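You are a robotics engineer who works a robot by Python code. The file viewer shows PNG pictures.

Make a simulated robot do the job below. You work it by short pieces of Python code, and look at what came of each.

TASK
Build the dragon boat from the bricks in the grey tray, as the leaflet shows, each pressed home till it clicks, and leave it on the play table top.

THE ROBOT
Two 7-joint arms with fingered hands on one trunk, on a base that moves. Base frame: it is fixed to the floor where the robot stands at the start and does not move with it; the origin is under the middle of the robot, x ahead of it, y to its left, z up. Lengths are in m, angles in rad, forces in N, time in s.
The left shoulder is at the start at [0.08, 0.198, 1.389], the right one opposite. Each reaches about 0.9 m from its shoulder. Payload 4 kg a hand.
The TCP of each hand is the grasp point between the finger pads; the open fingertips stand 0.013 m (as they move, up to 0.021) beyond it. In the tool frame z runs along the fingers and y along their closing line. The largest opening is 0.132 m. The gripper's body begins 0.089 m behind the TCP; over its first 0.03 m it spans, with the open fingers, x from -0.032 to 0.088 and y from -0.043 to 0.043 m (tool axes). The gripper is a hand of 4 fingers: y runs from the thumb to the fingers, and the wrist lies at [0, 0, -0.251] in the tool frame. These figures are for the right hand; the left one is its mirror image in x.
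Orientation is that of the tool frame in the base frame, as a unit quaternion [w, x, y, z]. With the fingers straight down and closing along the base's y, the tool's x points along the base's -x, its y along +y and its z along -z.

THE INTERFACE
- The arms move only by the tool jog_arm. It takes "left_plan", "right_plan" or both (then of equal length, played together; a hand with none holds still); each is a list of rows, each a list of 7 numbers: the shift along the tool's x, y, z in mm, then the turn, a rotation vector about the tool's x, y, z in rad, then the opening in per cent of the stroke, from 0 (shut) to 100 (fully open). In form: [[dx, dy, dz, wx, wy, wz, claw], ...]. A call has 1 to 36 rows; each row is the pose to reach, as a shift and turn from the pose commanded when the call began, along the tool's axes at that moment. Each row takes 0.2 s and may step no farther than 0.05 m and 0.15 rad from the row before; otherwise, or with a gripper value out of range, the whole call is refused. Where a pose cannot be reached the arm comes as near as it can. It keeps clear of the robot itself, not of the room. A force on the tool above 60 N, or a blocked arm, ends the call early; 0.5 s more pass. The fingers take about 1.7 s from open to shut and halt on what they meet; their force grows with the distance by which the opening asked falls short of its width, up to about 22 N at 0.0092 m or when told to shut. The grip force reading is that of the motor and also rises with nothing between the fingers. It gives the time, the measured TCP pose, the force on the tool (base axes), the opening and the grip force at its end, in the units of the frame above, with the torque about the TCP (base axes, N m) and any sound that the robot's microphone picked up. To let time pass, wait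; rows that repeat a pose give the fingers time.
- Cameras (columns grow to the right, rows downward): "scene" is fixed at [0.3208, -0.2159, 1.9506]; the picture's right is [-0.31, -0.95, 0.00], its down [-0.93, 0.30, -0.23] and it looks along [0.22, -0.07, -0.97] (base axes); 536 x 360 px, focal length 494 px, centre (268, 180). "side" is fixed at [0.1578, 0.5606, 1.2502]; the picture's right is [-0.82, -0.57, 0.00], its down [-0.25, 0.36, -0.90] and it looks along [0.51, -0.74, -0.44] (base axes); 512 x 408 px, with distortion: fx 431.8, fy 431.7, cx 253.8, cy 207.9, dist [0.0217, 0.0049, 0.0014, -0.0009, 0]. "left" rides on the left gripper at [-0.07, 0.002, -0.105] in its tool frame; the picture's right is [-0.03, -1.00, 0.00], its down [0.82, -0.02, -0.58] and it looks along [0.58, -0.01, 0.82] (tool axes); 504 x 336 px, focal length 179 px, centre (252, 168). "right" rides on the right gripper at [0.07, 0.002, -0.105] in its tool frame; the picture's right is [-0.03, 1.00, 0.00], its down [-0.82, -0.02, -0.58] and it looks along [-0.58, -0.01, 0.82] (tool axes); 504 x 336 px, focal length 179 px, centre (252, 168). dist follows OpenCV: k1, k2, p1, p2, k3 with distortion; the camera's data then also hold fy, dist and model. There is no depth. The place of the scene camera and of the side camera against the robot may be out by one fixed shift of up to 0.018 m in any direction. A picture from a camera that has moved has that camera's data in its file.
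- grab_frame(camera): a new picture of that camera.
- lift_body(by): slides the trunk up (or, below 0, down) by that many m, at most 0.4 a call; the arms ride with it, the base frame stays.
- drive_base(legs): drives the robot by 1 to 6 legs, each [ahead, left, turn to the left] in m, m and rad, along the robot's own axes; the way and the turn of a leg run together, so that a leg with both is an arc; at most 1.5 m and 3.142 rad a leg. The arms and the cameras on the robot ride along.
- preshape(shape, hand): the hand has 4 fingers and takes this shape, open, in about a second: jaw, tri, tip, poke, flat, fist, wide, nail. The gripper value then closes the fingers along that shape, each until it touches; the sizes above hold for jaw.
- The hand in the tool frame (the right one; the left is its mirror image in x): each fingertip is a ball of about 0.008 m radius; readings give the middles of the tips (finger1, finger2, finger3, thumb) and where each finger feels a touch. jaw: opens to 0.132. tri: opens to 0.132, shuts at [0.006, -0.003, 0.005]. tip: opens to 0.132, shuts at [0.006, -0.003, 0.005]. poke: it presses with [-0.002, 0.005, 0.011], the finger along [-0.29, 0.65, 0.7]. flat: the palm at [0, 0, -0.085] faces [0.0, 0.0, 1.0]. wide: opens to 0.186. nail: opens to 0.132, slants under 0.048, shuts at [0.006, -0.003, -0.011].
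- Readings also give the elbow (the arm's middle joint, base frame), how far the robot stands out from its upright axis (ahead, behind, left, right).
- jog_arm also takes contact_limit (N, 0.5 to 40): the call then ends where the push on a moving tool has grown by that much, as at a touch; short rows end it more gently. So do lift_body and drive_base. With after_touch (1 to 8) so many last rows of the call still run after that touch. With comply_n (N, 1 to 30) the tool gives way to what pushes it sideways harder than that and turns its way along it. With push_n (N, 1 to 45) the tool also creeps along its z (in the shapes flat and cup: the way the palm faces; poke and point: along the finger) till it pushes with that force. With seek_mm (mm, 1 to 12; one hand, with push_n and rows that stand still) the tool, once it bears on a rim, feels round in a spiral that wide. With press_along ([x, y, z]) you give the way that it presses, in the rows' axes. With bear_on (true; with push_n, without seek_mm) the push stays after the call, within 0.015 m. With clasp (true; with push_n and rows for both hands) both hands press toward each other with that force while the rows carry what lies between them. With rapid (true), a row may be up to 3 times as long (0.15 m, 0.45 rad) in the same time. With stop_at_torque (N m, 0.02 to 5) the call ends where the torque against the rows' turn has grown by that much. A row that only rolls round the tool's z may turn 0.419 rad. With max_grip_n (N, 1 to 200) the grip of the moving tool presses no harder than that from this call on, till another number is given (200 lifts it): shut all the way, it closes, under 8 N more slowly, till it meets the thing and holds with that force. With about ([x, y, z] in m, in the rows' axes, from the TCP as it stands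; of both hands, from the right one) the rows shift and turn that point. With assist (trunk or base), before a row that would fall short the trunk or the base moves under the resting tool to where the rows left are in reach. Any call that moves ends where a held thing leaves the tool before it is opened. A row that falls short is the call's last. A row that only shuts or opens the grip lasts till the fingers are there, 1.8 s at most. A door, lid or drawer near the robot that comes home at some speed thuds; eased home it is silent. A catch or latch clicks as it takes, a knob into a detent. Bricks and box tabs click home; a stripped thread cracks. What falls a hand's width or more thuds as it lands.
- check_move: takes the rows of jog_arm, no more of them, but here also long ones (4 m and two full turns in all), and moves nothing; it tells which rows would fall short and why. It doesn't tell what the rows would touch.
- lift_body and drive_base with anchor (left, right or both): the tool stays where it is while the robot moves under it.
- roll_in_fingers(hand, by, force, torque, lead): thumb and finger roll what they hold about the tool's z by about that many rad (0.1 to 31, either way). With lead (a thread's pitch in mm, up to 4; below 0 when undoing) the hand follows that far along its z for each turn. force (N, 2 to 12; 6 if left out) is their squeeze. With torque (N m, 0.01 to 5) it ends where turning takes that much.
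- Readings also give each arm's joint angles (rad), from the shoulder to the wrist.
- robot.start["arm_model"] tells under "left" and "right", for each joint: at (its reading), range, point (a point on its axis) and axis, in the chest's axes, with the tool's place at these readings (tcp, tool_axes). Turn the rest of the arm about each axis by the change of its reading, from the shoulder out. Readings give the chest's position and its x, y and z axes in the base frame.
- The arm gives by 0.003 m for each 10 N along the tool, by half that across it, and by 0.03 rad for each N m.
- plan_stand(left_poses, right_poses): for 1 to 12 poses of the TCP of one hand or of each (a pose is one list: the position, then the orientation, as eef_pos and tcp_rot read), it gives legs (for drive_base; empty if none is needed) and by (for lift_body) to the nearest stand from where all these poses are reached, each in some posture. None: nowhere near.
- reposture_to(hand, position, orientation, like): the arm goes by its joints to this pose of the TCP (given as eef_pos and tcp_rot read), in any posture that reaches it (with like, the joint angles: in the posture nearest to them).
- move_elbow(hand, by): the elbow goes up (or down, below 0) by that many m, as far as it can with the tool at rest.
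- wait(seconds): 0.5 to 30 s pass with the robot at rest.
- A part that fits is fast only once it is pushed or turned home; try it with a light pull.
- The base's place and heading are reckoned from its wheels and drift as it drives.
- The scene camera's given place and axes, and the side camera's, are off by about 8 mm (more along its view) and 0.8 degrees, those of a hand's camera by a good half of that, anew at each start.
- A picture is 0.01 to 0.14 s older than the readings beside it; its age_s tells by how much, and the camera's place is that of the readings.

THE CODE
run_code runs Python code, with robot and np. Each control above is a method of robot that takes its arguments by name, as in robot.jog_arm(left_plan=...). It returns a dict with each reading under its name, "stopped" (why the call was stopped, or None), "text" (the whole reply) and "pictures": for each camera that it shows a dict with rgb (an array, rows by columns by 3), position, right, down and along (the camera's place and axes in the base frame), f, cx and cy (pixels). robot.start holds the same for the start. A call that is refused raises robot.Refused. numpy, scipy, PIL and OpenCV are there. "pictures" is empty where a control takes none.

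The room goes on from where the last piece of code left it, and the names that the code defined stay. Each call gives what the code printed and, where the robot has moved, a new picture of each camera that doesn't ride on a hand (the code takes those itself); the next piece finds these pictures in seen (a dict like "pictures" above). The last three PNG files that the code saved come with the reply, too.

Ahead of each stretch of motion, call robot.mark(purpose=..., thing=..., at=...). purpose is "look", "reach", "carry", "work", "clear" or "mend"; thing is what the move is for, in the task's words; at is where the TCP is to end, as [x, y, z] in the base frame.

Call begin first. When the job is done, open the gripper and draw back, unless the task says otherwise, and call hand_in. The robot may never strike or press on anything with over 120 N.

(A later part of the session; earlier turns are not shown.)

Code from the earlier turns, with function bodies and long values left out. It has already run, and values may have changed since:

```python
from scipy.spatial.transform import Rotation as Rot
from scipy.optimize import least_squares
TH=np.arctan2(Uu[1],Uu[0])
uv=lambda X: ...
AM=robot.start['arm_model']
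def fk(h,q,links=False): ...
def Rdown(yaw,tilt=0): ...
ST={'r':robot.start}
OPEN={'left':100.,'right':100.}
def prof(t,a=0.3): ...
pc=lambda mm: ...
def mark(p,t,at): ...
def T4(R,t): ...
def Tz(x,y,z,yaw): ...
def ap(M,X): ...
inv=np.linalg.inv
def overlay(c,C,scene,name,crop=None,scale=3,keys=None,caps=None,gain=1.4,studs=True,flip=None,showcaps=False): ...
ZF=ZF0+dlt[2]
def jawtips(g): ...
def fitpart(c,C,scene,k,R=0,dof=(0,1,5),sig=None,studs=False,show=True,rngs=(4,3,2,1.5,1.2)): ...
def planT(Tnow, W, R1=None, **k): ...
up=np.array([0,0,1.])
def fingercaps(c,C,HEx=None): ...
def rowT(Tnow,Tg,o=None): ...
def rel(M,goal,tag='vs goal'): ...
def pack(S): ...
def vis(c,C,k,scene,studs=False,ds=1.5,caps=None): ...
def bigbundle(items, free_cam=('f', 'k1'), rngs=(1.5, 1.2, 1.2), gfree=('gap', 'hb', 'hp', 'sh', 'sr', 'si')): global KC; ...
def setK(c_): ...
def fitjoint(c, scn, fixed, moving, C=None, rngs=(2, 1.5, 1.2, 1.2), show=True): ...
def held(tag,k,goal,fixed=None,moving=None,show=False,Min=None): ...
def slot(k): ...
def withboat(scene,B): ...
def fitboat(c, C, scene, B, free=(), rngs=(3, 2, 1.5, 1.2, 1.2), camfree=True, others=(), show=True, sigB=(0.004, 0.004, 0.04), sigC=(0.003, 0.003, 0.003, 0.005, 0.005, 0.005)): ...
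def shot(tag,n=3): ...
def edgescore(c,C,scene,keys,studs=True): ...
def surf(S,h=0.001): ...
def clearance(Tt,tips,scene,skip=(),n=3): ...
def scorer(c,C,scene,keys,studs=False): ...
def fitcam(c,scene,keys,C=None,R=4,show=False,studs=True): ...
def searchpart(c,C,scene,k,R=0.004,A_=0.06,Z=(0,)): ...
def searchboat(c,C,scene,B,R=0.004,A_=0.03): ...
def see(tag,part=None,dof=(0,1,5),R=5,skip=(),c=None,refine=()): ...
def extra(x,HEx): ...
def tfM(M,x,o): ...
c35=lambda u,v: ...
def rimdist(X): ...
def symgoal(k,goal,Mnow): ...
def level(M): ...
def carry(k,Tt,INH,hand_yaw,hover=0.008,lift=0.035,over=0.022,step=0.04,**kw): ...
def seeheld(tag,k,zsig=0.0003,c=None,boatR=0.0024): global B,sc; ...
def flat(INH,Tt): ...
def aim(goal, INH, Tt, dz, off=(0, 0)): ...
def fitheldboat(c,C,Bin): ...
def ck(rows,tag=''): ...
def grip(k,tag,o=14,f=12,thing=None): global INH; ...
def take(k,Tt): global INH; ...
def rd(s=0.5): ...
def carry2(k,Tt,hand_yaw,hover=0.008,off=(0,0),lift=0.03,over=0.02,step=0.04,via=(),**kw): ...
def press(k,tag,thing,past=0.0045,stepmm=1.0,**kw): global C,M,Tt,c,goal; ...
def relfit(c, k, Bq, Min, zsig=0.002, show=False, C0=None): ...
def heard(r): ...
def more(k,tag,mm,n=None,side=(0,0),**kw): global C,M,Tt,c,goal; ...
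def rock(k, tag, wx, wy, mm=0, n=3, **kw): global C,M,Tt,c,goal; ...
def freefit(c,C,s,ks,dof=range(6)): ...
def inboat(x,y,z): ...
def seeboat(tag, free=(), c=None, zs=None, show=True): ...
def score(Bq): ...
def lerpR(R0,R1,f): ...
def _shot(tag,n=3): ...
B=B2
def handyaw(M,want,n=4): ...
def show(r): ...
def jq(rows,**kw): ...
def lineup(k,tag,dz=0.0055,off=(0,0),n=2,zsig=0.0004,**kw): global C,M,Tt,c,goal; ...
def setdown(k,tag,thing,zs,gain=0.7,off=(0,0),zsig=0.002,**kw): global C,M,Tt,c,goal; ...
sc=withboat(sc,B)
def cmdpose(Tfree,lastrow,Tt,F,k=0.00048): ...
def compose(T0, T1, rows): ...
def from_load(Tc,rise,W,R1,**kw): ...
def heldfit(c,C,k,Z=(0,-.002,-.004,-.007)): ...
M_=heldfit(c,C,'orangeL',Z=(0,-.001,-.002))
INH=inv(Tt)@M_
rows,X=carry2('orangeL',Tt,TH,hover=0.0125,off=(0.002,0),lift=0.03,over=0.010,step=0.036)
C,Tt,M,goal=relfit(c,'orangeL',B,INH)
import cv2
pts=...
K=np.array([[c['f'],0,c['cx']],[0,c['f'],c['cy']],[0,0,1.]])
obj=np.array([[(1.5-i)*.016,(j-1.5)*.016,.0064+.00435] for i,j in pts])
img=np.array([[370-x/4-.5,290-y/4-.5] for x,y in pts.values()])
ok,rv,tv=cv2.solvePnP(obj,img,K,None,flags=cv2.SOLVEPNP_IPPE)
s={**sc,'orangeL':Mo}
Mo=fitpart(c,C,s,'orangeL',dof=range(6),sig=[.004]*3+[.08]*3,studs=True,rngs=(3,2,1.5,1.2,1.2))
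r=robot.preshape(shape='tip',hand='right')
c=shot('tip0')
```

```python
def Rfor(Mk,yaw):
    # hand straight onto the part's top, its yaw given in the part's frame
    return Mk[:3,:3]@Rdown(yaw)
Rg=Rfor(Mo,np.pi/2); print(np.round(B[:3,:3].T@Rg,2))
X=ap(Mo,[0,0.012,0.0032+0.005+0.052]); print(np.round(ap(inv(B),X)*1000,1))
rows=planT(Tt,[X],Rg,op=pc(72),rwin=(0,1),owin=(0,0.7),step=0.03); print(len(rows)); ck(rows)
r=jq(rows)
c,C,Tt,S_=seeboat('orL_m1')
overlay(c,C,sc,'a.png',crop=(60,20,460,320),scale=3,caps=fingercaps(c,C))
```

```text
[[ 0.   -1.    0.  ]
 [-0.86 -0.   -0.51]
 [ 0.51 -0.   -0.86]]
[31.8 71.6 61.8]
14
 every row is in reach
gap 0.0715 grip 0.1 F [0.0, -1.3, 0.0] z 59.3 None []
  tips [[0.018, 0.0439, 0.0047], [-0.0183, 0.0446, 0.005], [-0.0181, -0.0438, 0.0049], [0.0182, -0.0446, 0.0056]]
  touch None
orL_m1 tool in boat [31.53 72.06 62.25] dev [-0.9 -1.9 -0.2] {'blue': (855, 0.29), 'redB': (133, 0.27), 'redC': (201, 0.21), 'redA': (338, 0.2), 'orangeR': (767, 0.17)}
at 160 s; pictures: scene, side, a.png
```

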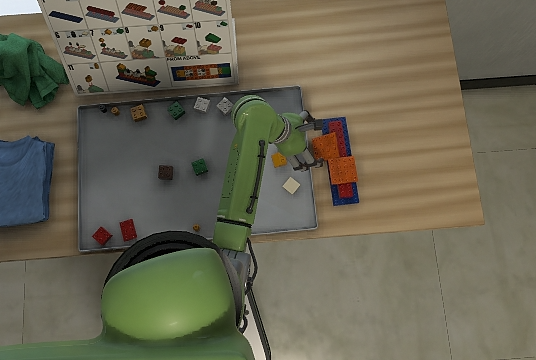

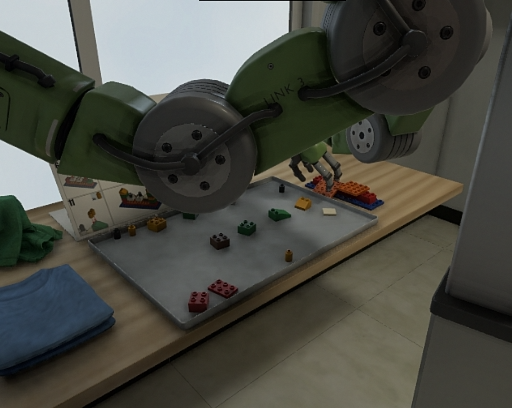

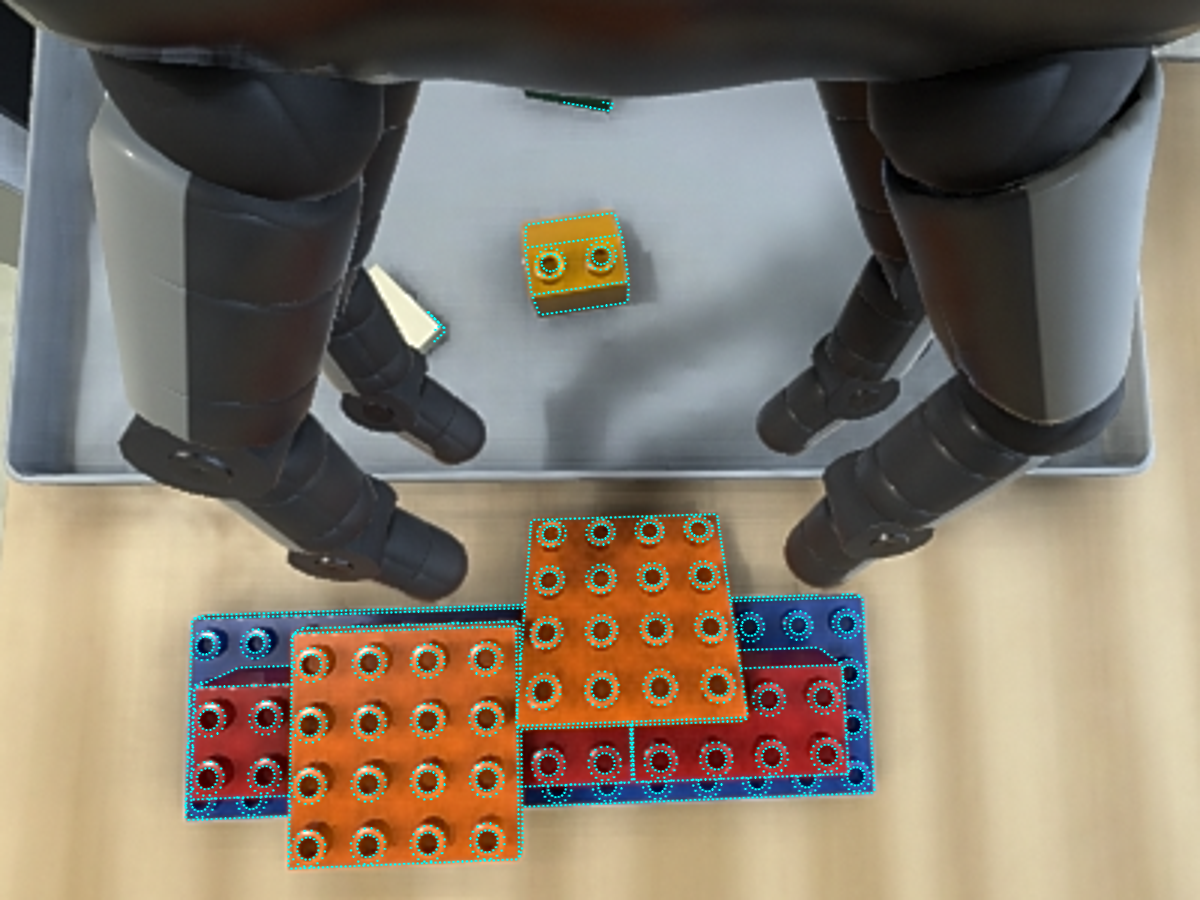

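```python
def backz(c,C,px,py,z):
    d=C[:3,:3]@np.array([(px-c['cx'])/c['f'],(py-c['cy'])/c['f'],1]); return C[:3,3]+d*(z-C[2,3])/d[2]
overlay(c,C,{},'b.png',crop=(200,150,320,180),scale=10)
im=c['rgb'].mean(2)
for px in (220,260,300):
    print(px,[ (py,int(im[py,px-3:px+4].mean()),round(float(ap(inv(B),backz(c,C,px,py,ZF+.0135))[1]*1000),1)) for py in range(155,170)])
s={**sc}; Mo2=fitpart(c,C,s,'orangeL',dof=range(6),sig=[.002]*3+[.03]*3,studs=True,rngs=(2,1.5,1.2)); rel(Mo2,B,'in boat')
print('rim in map, boat y',(-0.265-uv(B[:3,3])[1])*1000)
```

```text
220 [(155, 91, 67.4), (156, 83, 68.4), (157, 82, 69.3), (158, 82, 70.3), (159, 83, 71.3), (160, 72, 72.2), (161, 127, 73.2), (162, 137, 74.2), (163, 67, 75.1), (164, 61, 76.1), (165, 69, 77.1), (166, 66, 78.0), (167, 65, 79.0), (168, 73, 80.0), (169, 74, 81.0)]
260 [(155, 67, 68.5), (156, 62, 69.5), (157, 63, 70.5), (158, 63, 71.4), (159, 57, 72.4), (160, 58, 73.3), (161, 104, 74.3), (162, 101, 75.3), (163, 70, 76.2), (164, 70, 77.2), (165, 76, 78.2), (166, 73, 79.1), (167, 78, 80.1), (168, 80, 81.1), (169, 82, 82.0)]
300 [(155, 99, 69.6), (156, 97, 70.6), (157, 97, 71.6), (158, 98, 72.5), (159, 73, 73.5), (160, 103, 74.4), (161, 128, 75.4), (162, 131, 76.4), (163, 92, 77.3), (164, 94, 78.3), (165, 102, 79.3), (166, 97, 80.2), (167, 85, 81.2), (168, 75, 82.1), (169, 66, 83.1)]
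pts 728 med|e| 0.192 inl 0.87
orangeL moved [-0.0144 -0.1984  0.3462] [-0.0902 -0.0063 -0.0139] sg [0.0001 0.0001 0.0003 0.0077 0.0094 0.0028]
in boat [32.06 30.41 16.72] [-31.    -0.22   0.06]
rim in map, boat y 78.32226093734008
at 160 s; pictures: b.png
```

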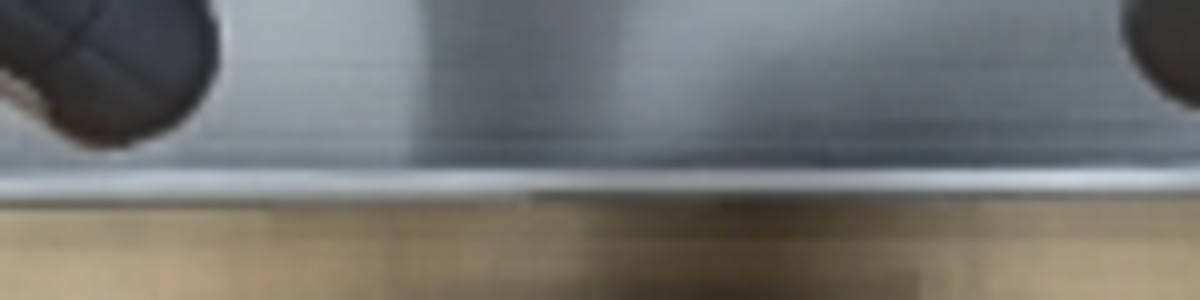

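```python
Rg=B[:3,:3]@Rot.from_euler('x',np.radians(7)).as_matrix()@Rdown(np.pi/2)
Xg=inboat(32.05,49.5,10.4)-Rg@np.array([.018,0,.005]); Tg=T4(Rg,Xg); print(np.round(ap(inv(B),Xg)*1000,1))
for dz in (0,.01,.02,.03): print(dz,clearance(Tz(0,0,dz,0)@Tg,jawtips(.072),sc,n=5))
Xh=Xg+up*0.022
rows=planT(Tt,[Xg+up*0.044,Xh],Rg,rwin=(0,0.6),step=0.02,rad=0.005); print(len(rows)); ck(rows)
for w in rows:
    T=Tt@T4(Rot.from_rotvec(w[3:6]).as_matrix(),np.array(w[:3])/1000); print(clearance(T,jawtips(.072),sc,n=2))
```

```text
[32.  66.8 17.6]
0 [('rim', -2.5), ('orangeL', 3.8), ('orangeR', 4.3), ('blue', 9.7), ('redB', 21.0)]
0.01 [('rim', 1.8), ('orangeL', 5.5), ('orangeR', 6.3), ('blue', 14.1), ('redB', 23.3)]
0.02 [('orangeR', 8.5), ('orangeL', 10.2), ('rim', 10.5), ('blue', 20.1), ('redB', 25.5)]
0.03 [('orangeR', 11.2), ('orangeL', 16.4), ('rim', 20.1), ('blue', 27.7), ('redB', 28.4)]
9
 every row is in reach
[('rim', 24.9), ('orangeR', 29.1)]
[('orangeR', 24.6), ('rim', 25.9)]
[('orangeR', 19.3), ('rim', 25.1)]
[('orangeR', 15.6), ('orangeL', 23.1)]
[('orangeR', 12.8), ('orangeL', 19.0)]
[('orangeR', 11.0), ('orangeL', 16.0)]
[('orangeR', 9.8), ('orangeL', 13.5)]
[('orangeR', 9.2), ('orangeL', 11.8)]
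[('orangeR', 8.9), ('orangeL', 11.2)]
at 160 s; pictures: scene, side
```

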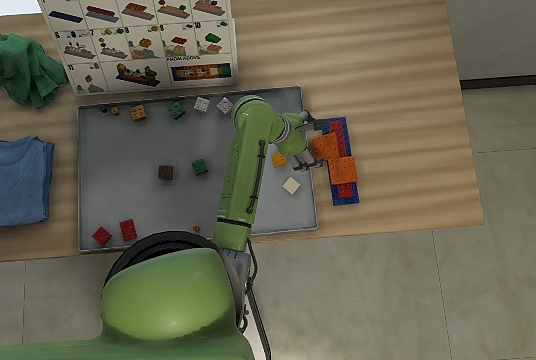

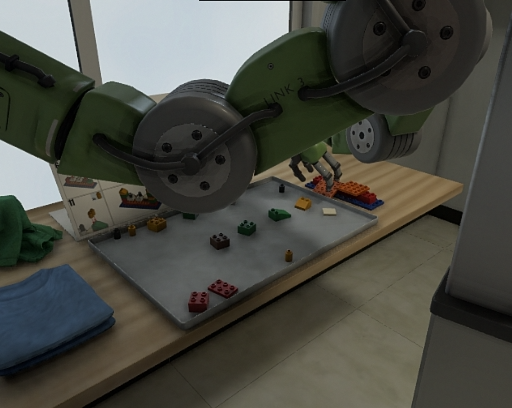

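```python
mark('mend','orange 4x4 plate',Xg)
r=jq(rows)
c,C,Tt,S_=seeboat('orL_m2')
print('to go',np.round(ap(inv(B),Xg)*1000-ap(inv(B),Tt[:3,3])*1000,1))
overlay(c,C,sc,'a.png',crop=(100,60,420,320),scale=4,caps=fingercaps(c,C))
```

```text
gap 0.0716 grip 0.0 F [-0.5, 0.1, -0.1] z 33.8 None []
  tips [[0.018, 0.0439, 0.0047], [-0.0183, 0.0446, 0.005], [-0.0181, -0.0438, 0.0049], [0.0182, -0.0446, 0.0056]]
  touch None
orL_m2 tool in boat [32.37 67.21 38.72] dev [-0.8 -0.5  0.6] {'blue': (434, 0.21), 'redB': (141, 0.39), 'redC': (155, 0.22), 'redA': (461, 0.27), 'orangeR': (631, 0.19)}
to go [ -0.3  -0.5 -21.2]
at 163 s; pictures: scene, side, a.png
```

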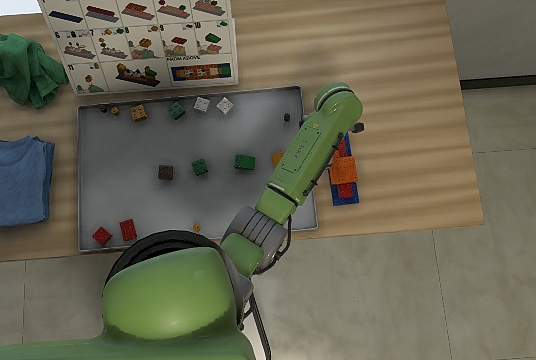

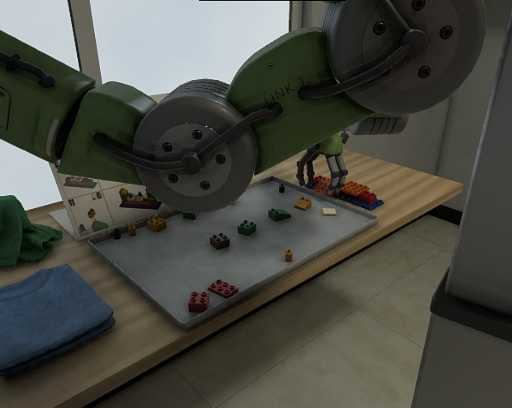

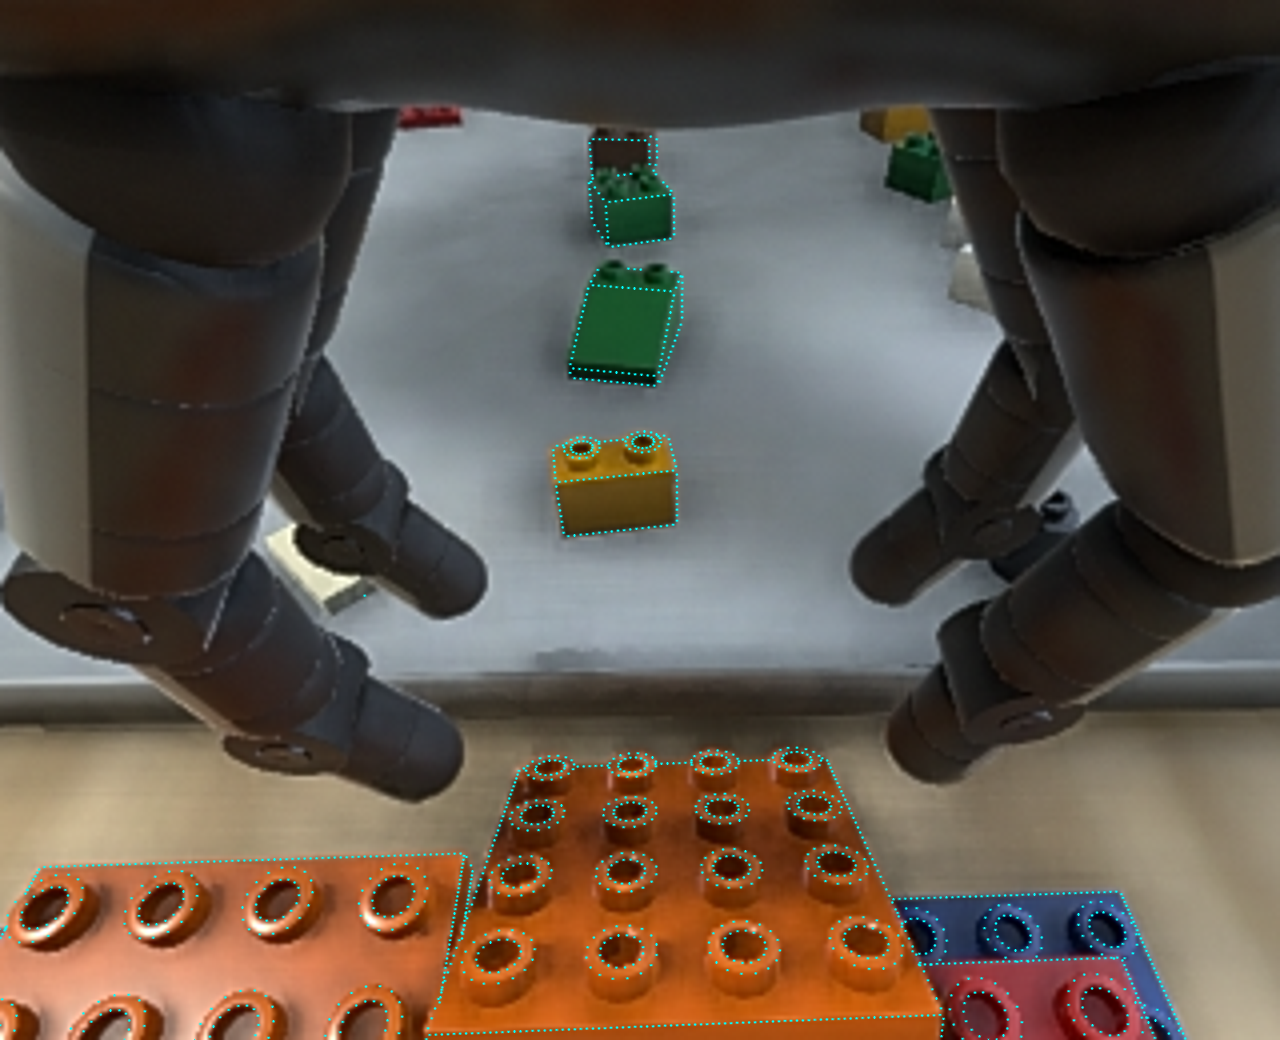

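```python
Tg=T4(Rg,Xg-up*0.0005); r1=np.array(rowT(Tt,Tg,pc(72)))
rows=[list(r1[:6]*f)+[r1[6]] for f in (.2,.45,.7,.87,.95,1)]
r=jq(rows,contact_limit=2.5)
c,C,Tt,S_=seeboat('orL_m3')
Mo2=fitpart(c,C,sc,'orangeL',dof=range(6),sig=[.002]*3+[.03]*3,studs=True,rngs=(2,1.5,1.2))
print('pivot in plate',np.round(ap(inv(Mo2)@Tt,[.018,0,.005])*1000,1))
overlay(c,C,sc,'a.png',crop=(100,60,420,320),scale=4,caps=fingercaps(c,C))
```

```text
gap 0.0716 grip 0.0 F [-0.7, 0.8, -0.4] z 14.5 None []
  tips [[0.018, 0.0439, 0.0047], [-0.0183, 0.0446, 0.005], [-0.0181, -0.0438, 0.0049], [0.0182, -0.0446, 0.0056]]
  touch None
orL_m3 tool in boat [31.97 67.29 17.52] dev [-0.7 -0.8 -0.2] {'blue': (383, 0.24), 'redB': (123, 0.5), 'redC': (54, 0.31), 'redA': (490, 0.31), 'orangeR': (646, 0.21)}
pts 801 med|e| 0.176 inl 0.91
orangeL moved [-0.1225 -0.1526  0.2127] [-0.1993  0.2055  0.0176] sg [0.     0.0001 0.0001 0.0021 0.0024 0.0023]
pivot in plate [ 0.1 19.9  4.9]
at 165 s; pictures: scene, side, a.png
```

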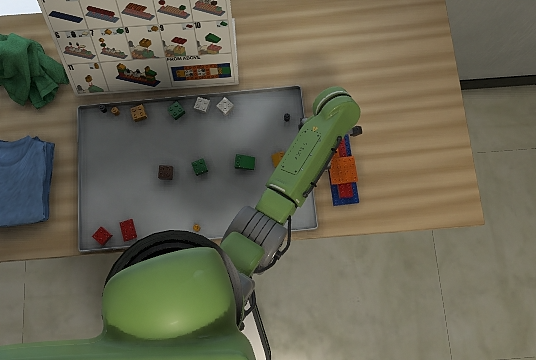

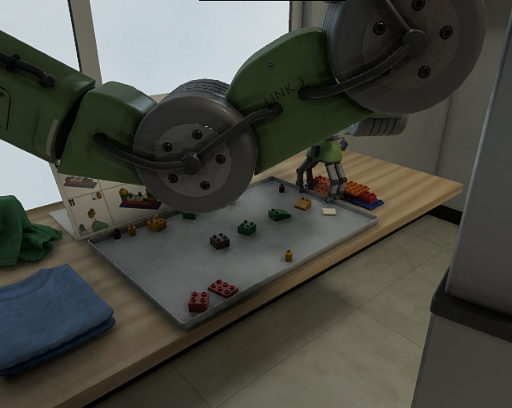

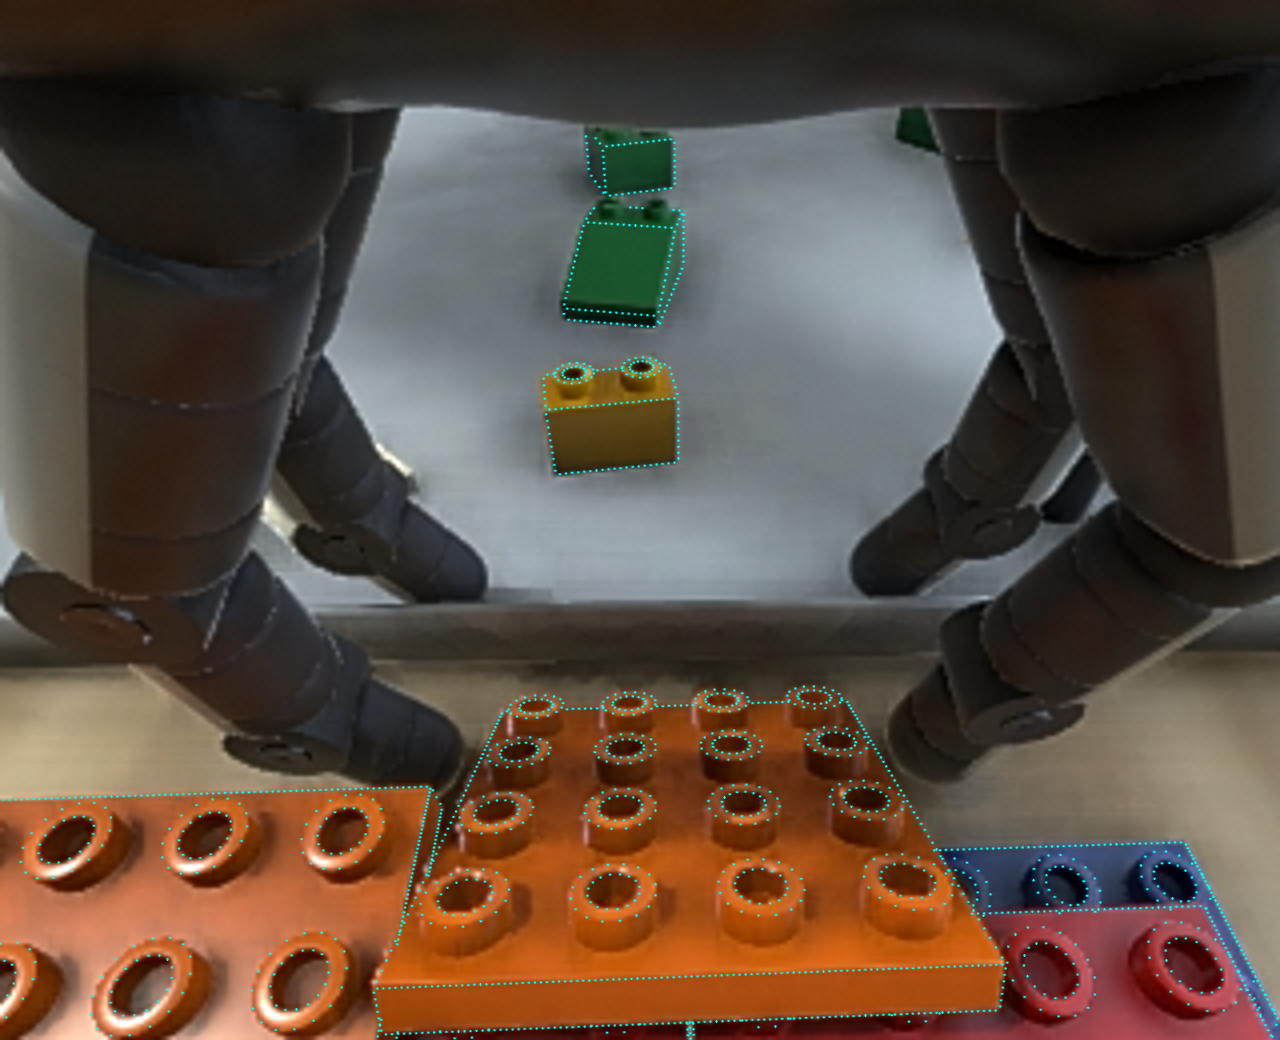

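```python
r=jq([[0,0,0.9,0,0,0,pc(72)],[0,0,0.9,0,0,0,pc(44)]],max_grip_n=7)
c,C,Tt,S_=seeboat('orL_m4')
Mo2=fitpart(c,C,sc,'orangeL',dof=range(6),sig=[.003]*3+[.05]*3,studs=True,rngs=(4,3,2,1.5,1.2))
print('pivot in plate',np.round(ap(inv(Mo2)@Tt,[.018,0,.005])*1000,1))
overlay(c,C,{**sc,'orangeL':Mo2},'a.png',crop=(100,60,420,320),scale=4,caps=fingercaps(c,C))
```

```text
gap 0.0486 grip 6.8 F [0.0, -0.3, 0.6] z 12.6 None []
  tips [[0.0178, 0.0344, 0.0053], [-0.018, 0.0231, 0.0034], [-0.018, -0.022, 0.0031], [0.0186, -0.0338, 0.0048]]
  touch [[0.019, 0.0323, 0.0061], None, None, [0.0183, -0.0318, 0.0054]]
orL_m4 tool in boat [32.32 67.2  16.36] dev [ 0.2 -1.   0.1] {'blue': (381, 0.2), 'redB': (154, 0.51), 'redC': (49, 0.39), 'redA': (526, 0.3), 'orangeR': (653, 0.23)}
pts 757 med|e| 0.204 inl 0.88
orangeL moved [0.1822 1.4494 0.4969] [ 0.9513  0.0564 -0.2778] sg [0.0001 0.0001 0.0001 0.0022 0.0031 0.0032]
pivot in plate [-0.  19.1  3.1]
at 166 s; pictures: scene, side, a.png
```

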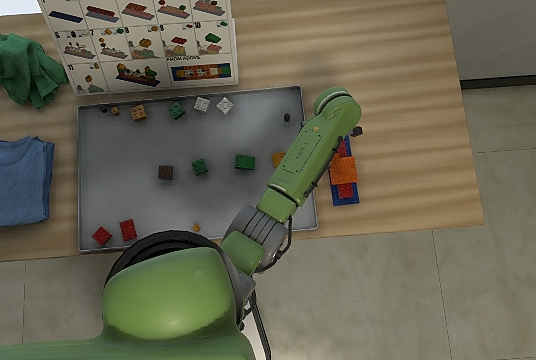

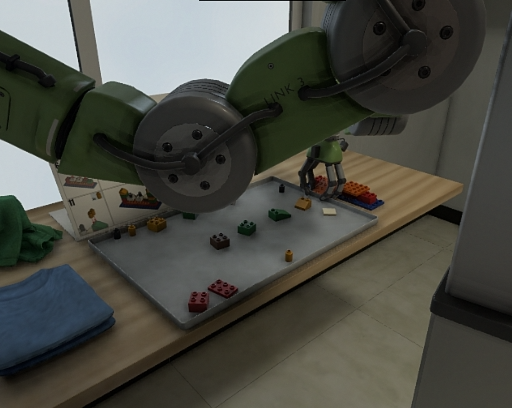

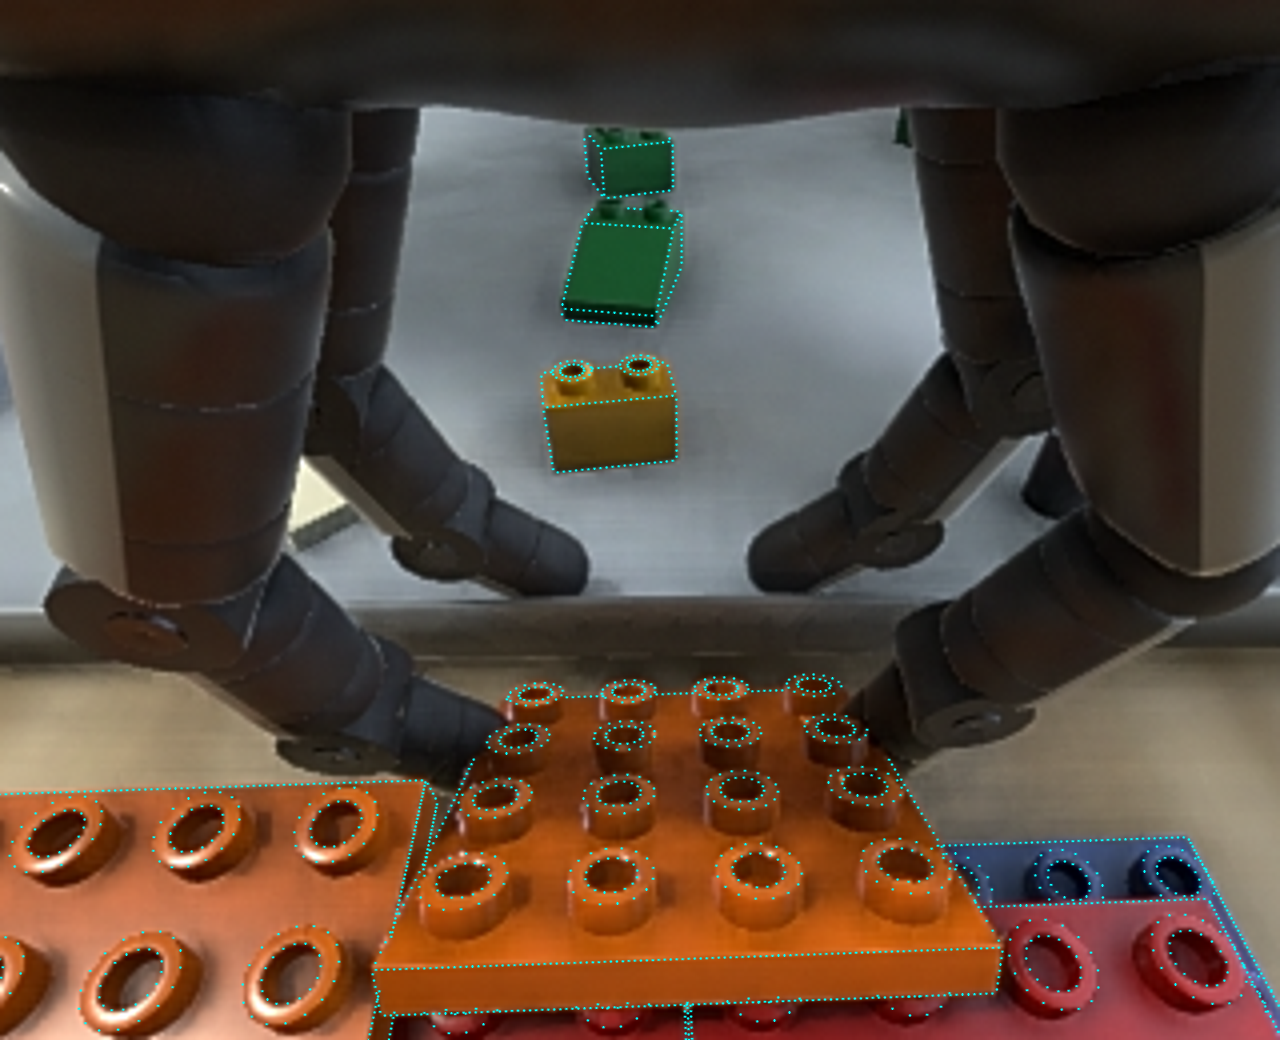

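```python
INH=inv(Tt)@Mo2; del sc['orangeL']
goal=B@slot('orangeL')@Tz(0,0,0,-np.pi/2)
Ms=[T4(np.eye(3),up*z/1000+B[:3,0]*x/1000)@Mo2 for z,x in ((2,0),(6,0.5),(14,3),(26,5),(38,6))]
M1=Ms[-1]; M2=T4(np.eye(3),up*0.024+B[:3,0]*0.004)@goal
for f in prof(np.arange(1,16)/15,0.2):
    P_=M1[:3,3]+(M2[:3,3]-M1[:3,3])*f+up*0.010*np.sin(np.pi*f**0.6); Ms.append(T4(lerpR(M1[:3,:3],M2[:3,:3],f),P_))
for z,x in ((20,3.5),(15,3),(12.5,2.5)): Ms.append(T4(np.eye(3),up*z/1000+B[:3,0]*x/1000)@goal)
rows=[rowT(Tt,m@inv(INH)) for m in Ms]
cor=np.array([[x*.032,y*.032,0] for x in(-1,1) for y in (-1,1)]); body=np.array([[.088,y,z] for y in(-.043,.043) for z in (-.089,-.119)])
for m in Ms:
    T=m@inv(INH); print('plate low %.1f  body low %.1f'%(ap(inv(B)@m,cor)[:,2].min()*1000,ap(inv(B)@T,body)[:,2].min()*1000),clearance(T,ST['r']['right_fingertips'],sc,n=2))
ck(rows)
```

```text
plate low 1.9  body low 95.7 [('rim', -1.5), ('orangeR', 4.8)]
plate low 5.9  body low 99.7 [('rim', -0.2), ('orangeR', 5.5)]
plate low 13.9  body low 107.7 [('rim', 5.7), ('orangeR', 7.3)]
plate low 25.9  body low 119.7 [('orangeR', 10.3), ('rim', 16.8)]
plate low 37.9  body low 131.7 [('orangeR', 15.6), ('rim', 28.5)]
plate low 40.7  body low 133.8 [('orangeR', 17.8), ('rim', 31.5)]
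plate low 43.7  body low 134.3 [('orangeR', 20.9), ('redA', 30.5)]
plate low 45.9  body low 132.7 [('orangeR', 23.7), ('redA', 28.4)]
plate low 47.2  body low 129.8 [('orangeR', 26.1), ('redA', 26.4)]
plate low 48.0  body low 126.0 [('redA', 24.8), ('orangeR', 28.1)]
plate low 48.5  body low 121.6 [('redA', 23.9), ('orangeR', 30.1)]
plate low 48.8  body low 116.9 [('redA', 23.7), ('orangeR', 32.2)]
plate low 48.9  body low 112.0 [('redA', 23.4), ('orangeR', 34.3)]
plate low 49.0  body low 107.0 [('redA', 22.4), ('rim', 35.0)]
plate low 49.0  body low 102.1 [('redA', 21.2), ('redB', 35.7)]
plate low 49.1  body low 97.4 [('redA', 20.5), ('redB', 34.3)]
plate low 49.2  body low 93.0 [('redA', 20.5), ('redB', 33.1)]
plate low 49.4  body low 89.1 [('redA', 20.8), ('redB', 32.3)]
plate low 49.5  body low 86.5 [('redA', 21.7), ('redB', 31.6)]
plate low 49.6  body low 85.3 [('redA', 22.1), ('redB', 31.1)]
plate low 45.6  body low 81.3 [('redA', 19.3), ('redB', 28.2)]
plate low 40.6  body low 76.3 [('redA', 16.4), ('blue', 24.4)]
plate low 38.1  body low 73.8 [('redA', 15.1), ('blue', 21.9)]
 right hand would fall short: row 13, 14, 15, 16, 17, 18, 19, 20, 21, 22, 23 (row 13: joint 5 at its end (1 is at the shoulder); short by 0.003 m and 0.052 rad; another posture of the arm reaches the last pose; with assist the robot looks for a place from which the rows are in reach)
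at 166 s; pictures: scene, side
```

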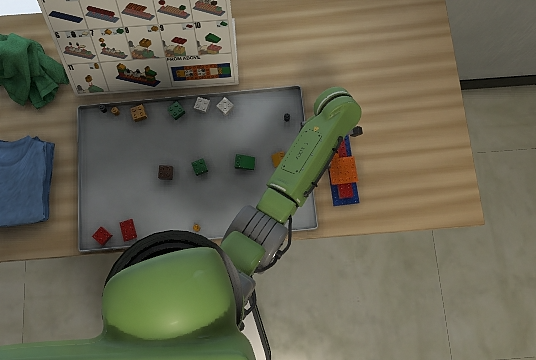

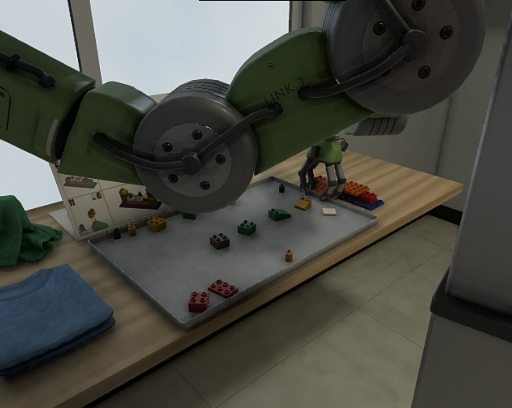

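```python
def chestT(dz=0):
    r=ST['r']; return T4(np.array(r['chest axes']).T,np.array(r['chest position'])+[0,0,dz])
def ikw(T,q0,dz=0,margin=0.03,pitch=None):
    Tl=inv(chestT(dz))@T; m=AM['right']; lo,hi=np.array(m['range']).T
    def f(q):
        a,Bm=fk('right',q); e=np.r_[(a-Tl[:3,3])*10,Rot.from_matrix(Bm@Tl[:3,:3].T).as_rotvec(),0.001*(q-q0)]
        return e if pitch is None else np.r_[e,0.3*(q[1]+q[2]+q[3]-pitch)]
    s=least_squares(f,np.clip(q0,lo+margin+1e-3,hi-margin-1e-3),bounds=(lo+margin,hi-margin),max_nfev=80)
    return s.x,np.linalg.norm(s.fun[:6])
qn=np.array(ST['r']['right_joint angles']); print(qn,ikw(Tt,qn),'pitch',qn[1:4].sum())
Tf=Ms[-1]@inv(INH)
rng=np.random.default_rng(0); lo,hi=np.array(AM['right']['range']).T
for dz in (0,-0.1):
  for pit in np.arange(0.6,2.7,0.2):
    sol={}
    for i in range(10):
        q,e=ikw(Tf,qn if i==0 else np.r_[qn[:4],rng.uniform(-2.8,2.8,3)],dz=dz,pitch=pit)
        if e<2e-3 and abs(q[1:4].sum()-pit)<0.03: sol[(round(q[4],1),round(q[5],1))]=q
    print(dz,round(pit,1),[np.round(q,2).tolist() for q in sol.values()])
```

```text
[ 0.871  0.066  0.429  1.054  2.58   1.995 -1.333] (array([ 0.8672,  0.0813,  0.4253,  1.041 ,  2.5804,  1.9915, -1.3246]), np.float64(3.3492702128289226e-08)) pitch 1.549
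0 0.6 []
0 0.8 []
0 1.0 []
0 1.2 [[1.15, -0.37, 1.45, 0.13, -2.76, 1.07, -0.01], [1.15, -0.37, 1.45, 0.13, 0.96, -1.07, -2.58]]
0 1.4 [[1.15, -0.34, 1.06, 0.69, 0.95, -1.26, -2.38]]
0 1.6 [[1.15, -0.04, 0.29, 1.35, 0.97, -1.47, -2.18]]
0 1.8 []
0 2.0 []
0 2.2 []
0 2.4 []
0 2.6 []
-0.1 0.6 []
-0.1 0.8 []
-0.1 1.0 []
-0.1 1.2 []
-0.1 1.4 []
-0.1 1.6 [[1.15, -0.53, 1.42, 0.7, 0.97, -1.47, -2.18]]
-0.1 1.8 [[1.15, -0.3, 0.87, 1.24, 1.04, -1.7, -1.99]]
-0.1 2.0 []
-0.1 2.2 []
-0.1 2.4 []
-0.1 2.6 []
at 166 s; pictures: none, as the robot has not moved
```

```python
goal2=B@slot('orangeL')@Tz(0,0,0,np.pi/2); Tf2=Tz(0,0,.012,0)@goal2@inv(INH)
for dz in (0,-0.06,-0.12):
  for pit in np.arange(0.8,2.7,0.2):
    q,e=ikw(Tf2,np.r_[qn[:4],2,2.5,-2.5],dz=dz,pitch=pit)
    q2,e2=ikw(Tf2,np.r_[qn[:4],2,2.5,2.5],dz=dz,pitch=pit)
    print(dz,round(pit,1),np.round(q,2),round(e,3),'|',np.round(q2,2),round(e2,3))
```

```text
0 0.8 [ 0.78  1.17 -0.26  0.06  2.23  1.81 -2.61] 0.039 | [ 0.8   0.74 -0.21  0.91  1.87  2.44  2.97] 0.226
0 1.0 [ 0.78  1.08 -0.21  0.18  2.17  1.92 -2.69] 0.021 | [ 0.8   0.73 -0.21  0.93  1.87  2.44  2.97] 0.223
0 1.2 [ 0.78  0.95 -0.21  0.44  2.07  2.12 -2.84] 0.017 | [ 0.8   0.72 -0.21  0.95  1.86  2.45  2.97] 0.222
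0 1.4 [ 0.78  0.87 -0.21  0.61  2.    2.23 -2.94] 0.037 | [ 0.8   0.71 -0.21  0.97  1.86  2.45  2.97] 0.221
0 1.6 [ 0.78  0.83 -0.21  0.69  1.97  2.27 -2.97] 0.052 | [ 0.8   0.7  -0.21  0.99  1.86  2.45  2.97] 0.221
0 1.8 [ 0.78  0.82 -0.21  0.72  1.96  2.28 -2.97] 0.062 | [ 0.8   0.69 -0.21  1.01  1.86  2.46  2.97] 0.222
0 2.0 [ 0.78  0.8  -0.21  0.75  1.95  2.29 -2.97] 0.074 | [ 0.8   0.68 -0.21  1.03  1.86  2.46  2.97] 0.224
0 2.2 [ 0.78  0.79 -0.21  0.78  1.95  2.3  -2.97] 0.088 | [ 0.8   0.67 -0.21  1.04  1.85  2.46  2.97] 0.226
0 2.4 [ 0.78  0.77 -0.21  0.81  1.94  2.31 -2.97] 0.103 | [ 0.8   0.67 -0.21  1.06  1.85  2.47  2.97] 0.229
0 2.6 [ 0.78  0.76 -0.21  0.85  1.93  2.32 -2.97] 0.118 | [ 0.8   0.66 -0.21  1.08  1.85  2.47  2.97] 0.233
-0.06 0.8 [ 0.78  1.37 -0.42  0.06  2.15  1.97 -2.7 ] 0.05 | [0.78 0.78 0.02 0.6  1.67 2.63 2.97] 0.054
-0.06 1.0 [ 0.78  0.7   0.47  0.06  1.96  2.27 -2.96] 0.024 | [0.78 0.73 0.1  0.59 1.67 2.63 2.97] 0.038
-0.06 1.2 [ 0.78  0.65  0.55  0.06  1.96  2.28 -2.97] 0.005 | [0.78 0.68 0.16 0.59 1.67 2.63 2.97] 0.021
-0.06 1.4 [ 0.78  0.61  0.59  0.08  1.96  2.29 -2.97] 0.012 | [0.78 0.65 0.2  0.6  1.67 2.64 2.97] 0.005
-0.06 1.6 [ 0.78  0.57  0.62  0.1   1.95  2.29 -2.97] 0.029 | [ 0.78  0.8  -0.21  0.93  1.53  2.78  2.82] 0.011
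-0.06 1.8 [ 0.78  0.53  0.66  0.12  1.94  2.3  -2.97] 0.047 | [ 0.78  0.77 -0.21  0.99  1.5   2.82  2.78] 0.031
-0.06 2.0 [ 0.78  0.5   0.68  0.15  1.94  2.31 -2.97] 0.064 | [ 0.78  0.76 -0.21  1.03  1.48  2.83  2.75] 0.048
-0.06 2.2 [ 0.78  0.47  0.71  0.18  1.93  2.31 -2.97] 0.081 | [ 0.78  0.74 -0.21  1.06  1.48  2.83  2.75] 0.062
-0.06 2.4 [ 0.78  0.44  0.73  0.2   1.93  2.32 -2.97] 0.099 | [ 0.78  0.72 -0.21  1.09  1.48  2.83  2.74] 0.077
-0.06 2.6 [ 0.78  0.41  0.75  0.23  1.92  2.33 -2.97] 0.116 | [ 0.78  0.71 -0.21  1.13  1.48  2.83  2.73] 0.094
-0.12 0.8 [ 0.76  0.39  0.98  0.06  1.81  2.43 -2.97] 0.2 | [0.78 0.59 0.72 0.1  1.67 2.63 2.97] 0.054
-0.12 1.0 [ 0.76  0.37  1.    0.06  1.81  2.42 -2.97] 0.198 | [0.78 0.55 0.75 0.11 1.67 2.63 2.97] 0.038
-0.12 1.2 [ 0.76  0.35  1.03  0.06  1.82  2.42 -2.97] 0.197 | [0.78 0.52 0.78 0.13 1.67 2.63 2.97] 0.021
-0.12 1.4 [ 0.76  0.34  1.05  0.06  1.83  2.41 -2.97] 0.197 | [0.78 0.49 0.81 0.15 1.67 2.64 2.97] 0.005
-0.12 1.6 [ 0.76  0.33  1.07  0.06  1.84  2.4  -2.97] 0.197 | [0.78 0.46 0.72 0.35 1.48 2.83 2.77] 0.007
-0.12 1.8 [ 0.76  0.31  1.08  0.06  1.84  2.4  -2.97] 0.198 | [0.78 0.43 0.74 0.38 1.48 2.83 2.76] 0.024
-0.12 2.0 [ 0.76  0.3   1.1   0.06  1.85  2.39 -2.97] 0.198 | [0.78 0.41 0.76 0.41 1.48 2.83 2.75] 0.041
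-0.12 2.2 [ 0.77  0.29  1.11  0.06  1.86  2.39 -2.97] 0.2 | [0.78 0.38 0.77 0.44 1.48 2.83 2.75] 0.059
-0.12 2.4 [ 0.77  0.28  1.13  0.06  1.86  2.39 -2.97] 0.201 | [0.78 0.36 0.78 0.47 1.48 2.83 2.74] 0.076
-0.12 2.6 [ 0.77  0.27  1.14  0.06  1.87  2.38 -2.97] 0.203 | [0.78 0.33 0.79 0.5  1.48 2.83 2.73] 0.094
at 166 s; pictures: none, as the robot has not moved
```

```python
Mn=T4(np.eye(3),B[:3,0]*0.032)@Mo
def S2pose(Mk,s=0.008,pitch=25,zlow=10.4):
    R=B[:3,:3]@Rot.from_euler('x',np.radians(-pitch)).as_matrix()@Rdown(np.pi/2)
    n=(zlow/1000-ap(inv(B)@Mk,[0,s+.018,0])[2])/(B[:3,2]@Mk[:3,2])
    T=T4(R,ap(Mk,[0,s+.018,n])-R@np.array([-.018,0,.005])); return T
for pit in (22,25):
    T=S2pose(Mn,pitch=pit); print(pit,np.round(ap(inv(Mn)@T,[[.018,0,.005],[-.018,0,.005]])*1000,1).tolist(),clearance(T,jawtips(.070),{**sc,'orangeL':Mn},n=6))
rows=[rowT(Tt,T4(np.eye(3),up*z/1000+B[:3,0]*x/1000)@Tt) for z,x in ((2.5,0),(6.5,1),(8.5,7),(9,16),(8.5,25),(6.5,31),(3,32),(0.5,32),(0,32))]
mark('mend','orange 4x4 plate',Tt[:3,3]+B[:3,0]*0.032)
r=jq(rows)
c,C,Tt,S_=seeboat('orL_m5')
Mo3=fitpart(c,C,{**sc,'orangeL':Tt@INH},'orangeL',dof=range(6),sig=[.003]*3+[.05]*3,studs=True,rngs=(4,3,2,1.5,1.2)); rel(Mo3,B,'in boat')
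overlay(c,C,{**sc,'orangeL':Mo3},'a.png',crop=(100,60,420,320),scale=3,caps=fingercaps(c,C))
```

```text
22 [[-0.0, -9.6, 3.1], [-0.0, 26.0, 8.7]] [('redB', -0.4), ('rim', 2.7), ('orangeL', 2.8), ('blue', 4.5), ('orangeR', 5.1), ('redA', 5.4)]
25 [[-0.0, -9.8, 5.0], [-0.0, 26.0, 8.7]] [('redB', 0.3), ('rim', 2.0), ('orangeL', 2.8), ('orangeR', 5.8), ('redA', 5.9), ('blue', 6.2)]
gap 0.0472 grip 7.0 F [-0.5, 0.1, -0.1] z 12.5 None []
  tips [[0.0181, 0.0346, 0.0054], [-0.0171, 0.0217, 0.0026], [-0.0187, -0.0205, 0.0021], [0.0186, -0.0338, 0.0048]]
  touch [[0.0176, 0.0316, 0.0048], None, None, [0.018, -0.031, 0.0041]]
orL_m5 tool in boat [64.35 67.13 16.85] dev [ 0.2 -0.8  0.7] {'blue': (330, 0.24), 'redB': (209, 0.33), 'redA': (350, 0.31), 'orangeR': (497, 0.22)}
pts 753 med|e| 0.201 inl 0.89
orangeL moved [-0.4106  0.0961 -0.1201] [-0.085  -0.159  -0.1982] sg [0.0001 0.0001 0.0001 0.0022 0.0032 0.0032]
in boat [63.92 31.86 16.22] [-29.86  -0.39  -0.26]
at 168 s; pictures: scene, side, a.png
```

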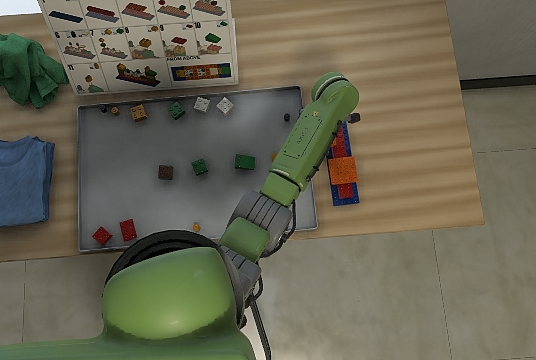

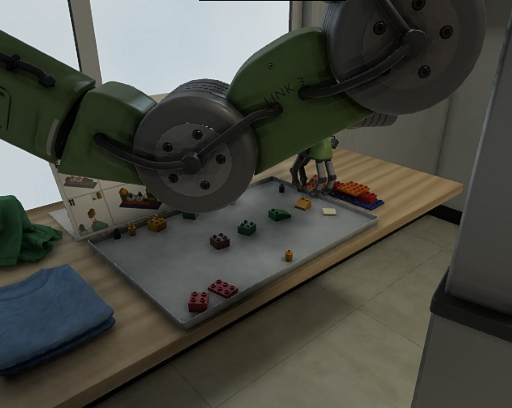

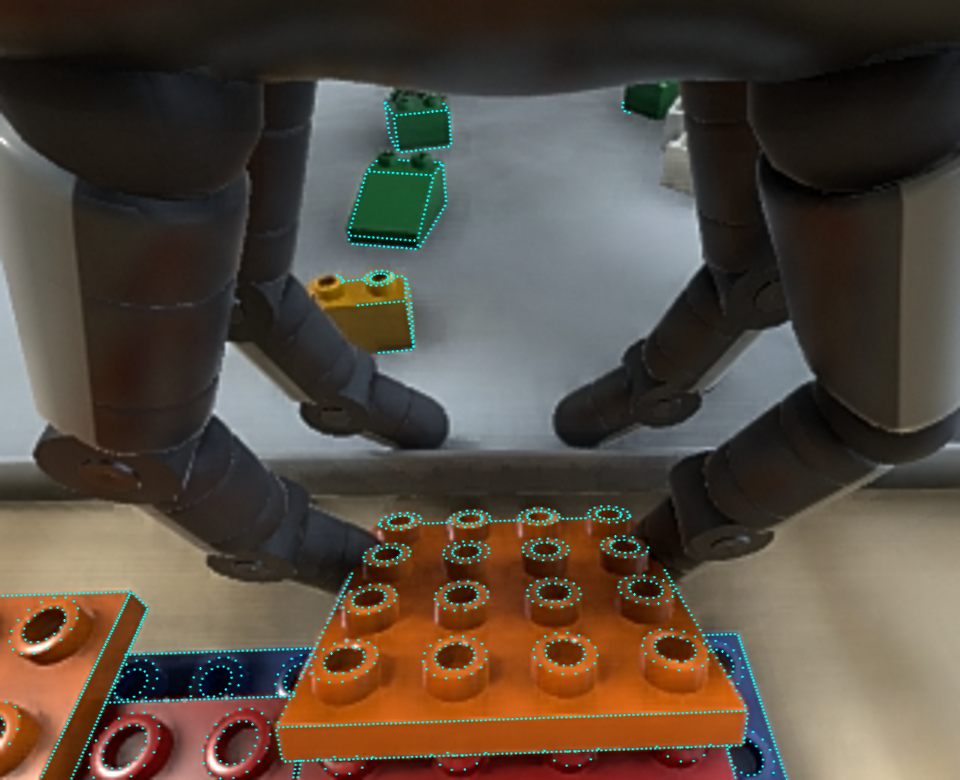

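```python
sc['orangeL']=Mo3
T2=S2pose(Mo3,pitch=23); Th=T2@Tz(0,0,-0.014,0)
o=pc(70); rows=[[0,0,0,0,0,0,o]]
Ta=Tz(0,0,0.016,0)@Tt
rows+=[rowT(Tt,Tz(0,0,z,0)@Tt,o) for z in (0.005,0.015)]
for f in (0.15,0.38,0.62,0.85,1):
    P_=Ta[:3,3]+(Th[:3,3]-Ta[:3,3])*f+up*0.008*np.sin(np.pi*f); T=T4(lerpR(Ta[:3,:3],Th[:3,:3],f),P_); rows.append(rowT(Tt,T,o)); print(clearance(T,jawtips(.070),sc,n=3))
ck(rows); mark('mend','orange 4x4 plate',T2[:3,3])
r=jq(rows)
c,C,Tt,S_=seeboat('orL_m6')
Mo3=fitpart(c,C,sc,'orangeL',dof=range(6),sig=[.003]*3+[.05]*3,studs=True,rngs=(4,3,2,1.5,1.2)); rel(Mo3,B,'in boat'); sc['orangeL']=Mo3
overlay(c,C,sc,'a.png',crop=(100,60,420,320),scale=3,caps=fingercaps(c,C))
```

```text
[('rim', 7.9), ('orangeL', 8.3), ('orangeR', 14.5)]
[('rim', 9.2), ('orangeL', 11.0), ('orangeR', 15.4)]
[('rim', 7.5), ('orangeL', 10.4), ('orangeR', 15.1)]
[('rim', 3.8), ('orangeL', 8.7), ('orangeR', 13.7)]
[('rim', 2.9), ('orangeL', 7.4), ('redB', 10.6)]
 every row is in reach
gap 0.0696 grip 0.1 F [-0.1, 0.0, -0.6] z 30.3 None []
  tips [[0.0176, 0.0425, 0.005], [-0.0183, 0.0434, 0.0047], [-0.0182, -0.0424, 0.0052], [0.0181, -0.0432, 0.0054]]
  touch None
orL_m6 tool in boat [64.   48.96 35.72] dev [-0.8  0.2  1.3] {'blue': (620, 0.17), 'redB': (228, 0.25), 'redC': (214, 0.21), 'redA': (277, 0.31), 'orangeR': (762, 0.15)}
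pts 736 med|e| 0.146 inl 0.94
orangeL moved [ 0.09    0.3441 -0.0728] [-0.1141  0.2372  0.3892] sg [0.0001 0.0001 0.0002 0.0048 0.0059 0.0026]
in boat [64.02 32.13 15.99] [-29.97  -0.05   0.05]
at 171 s; pictures: scene, side, a.png
```

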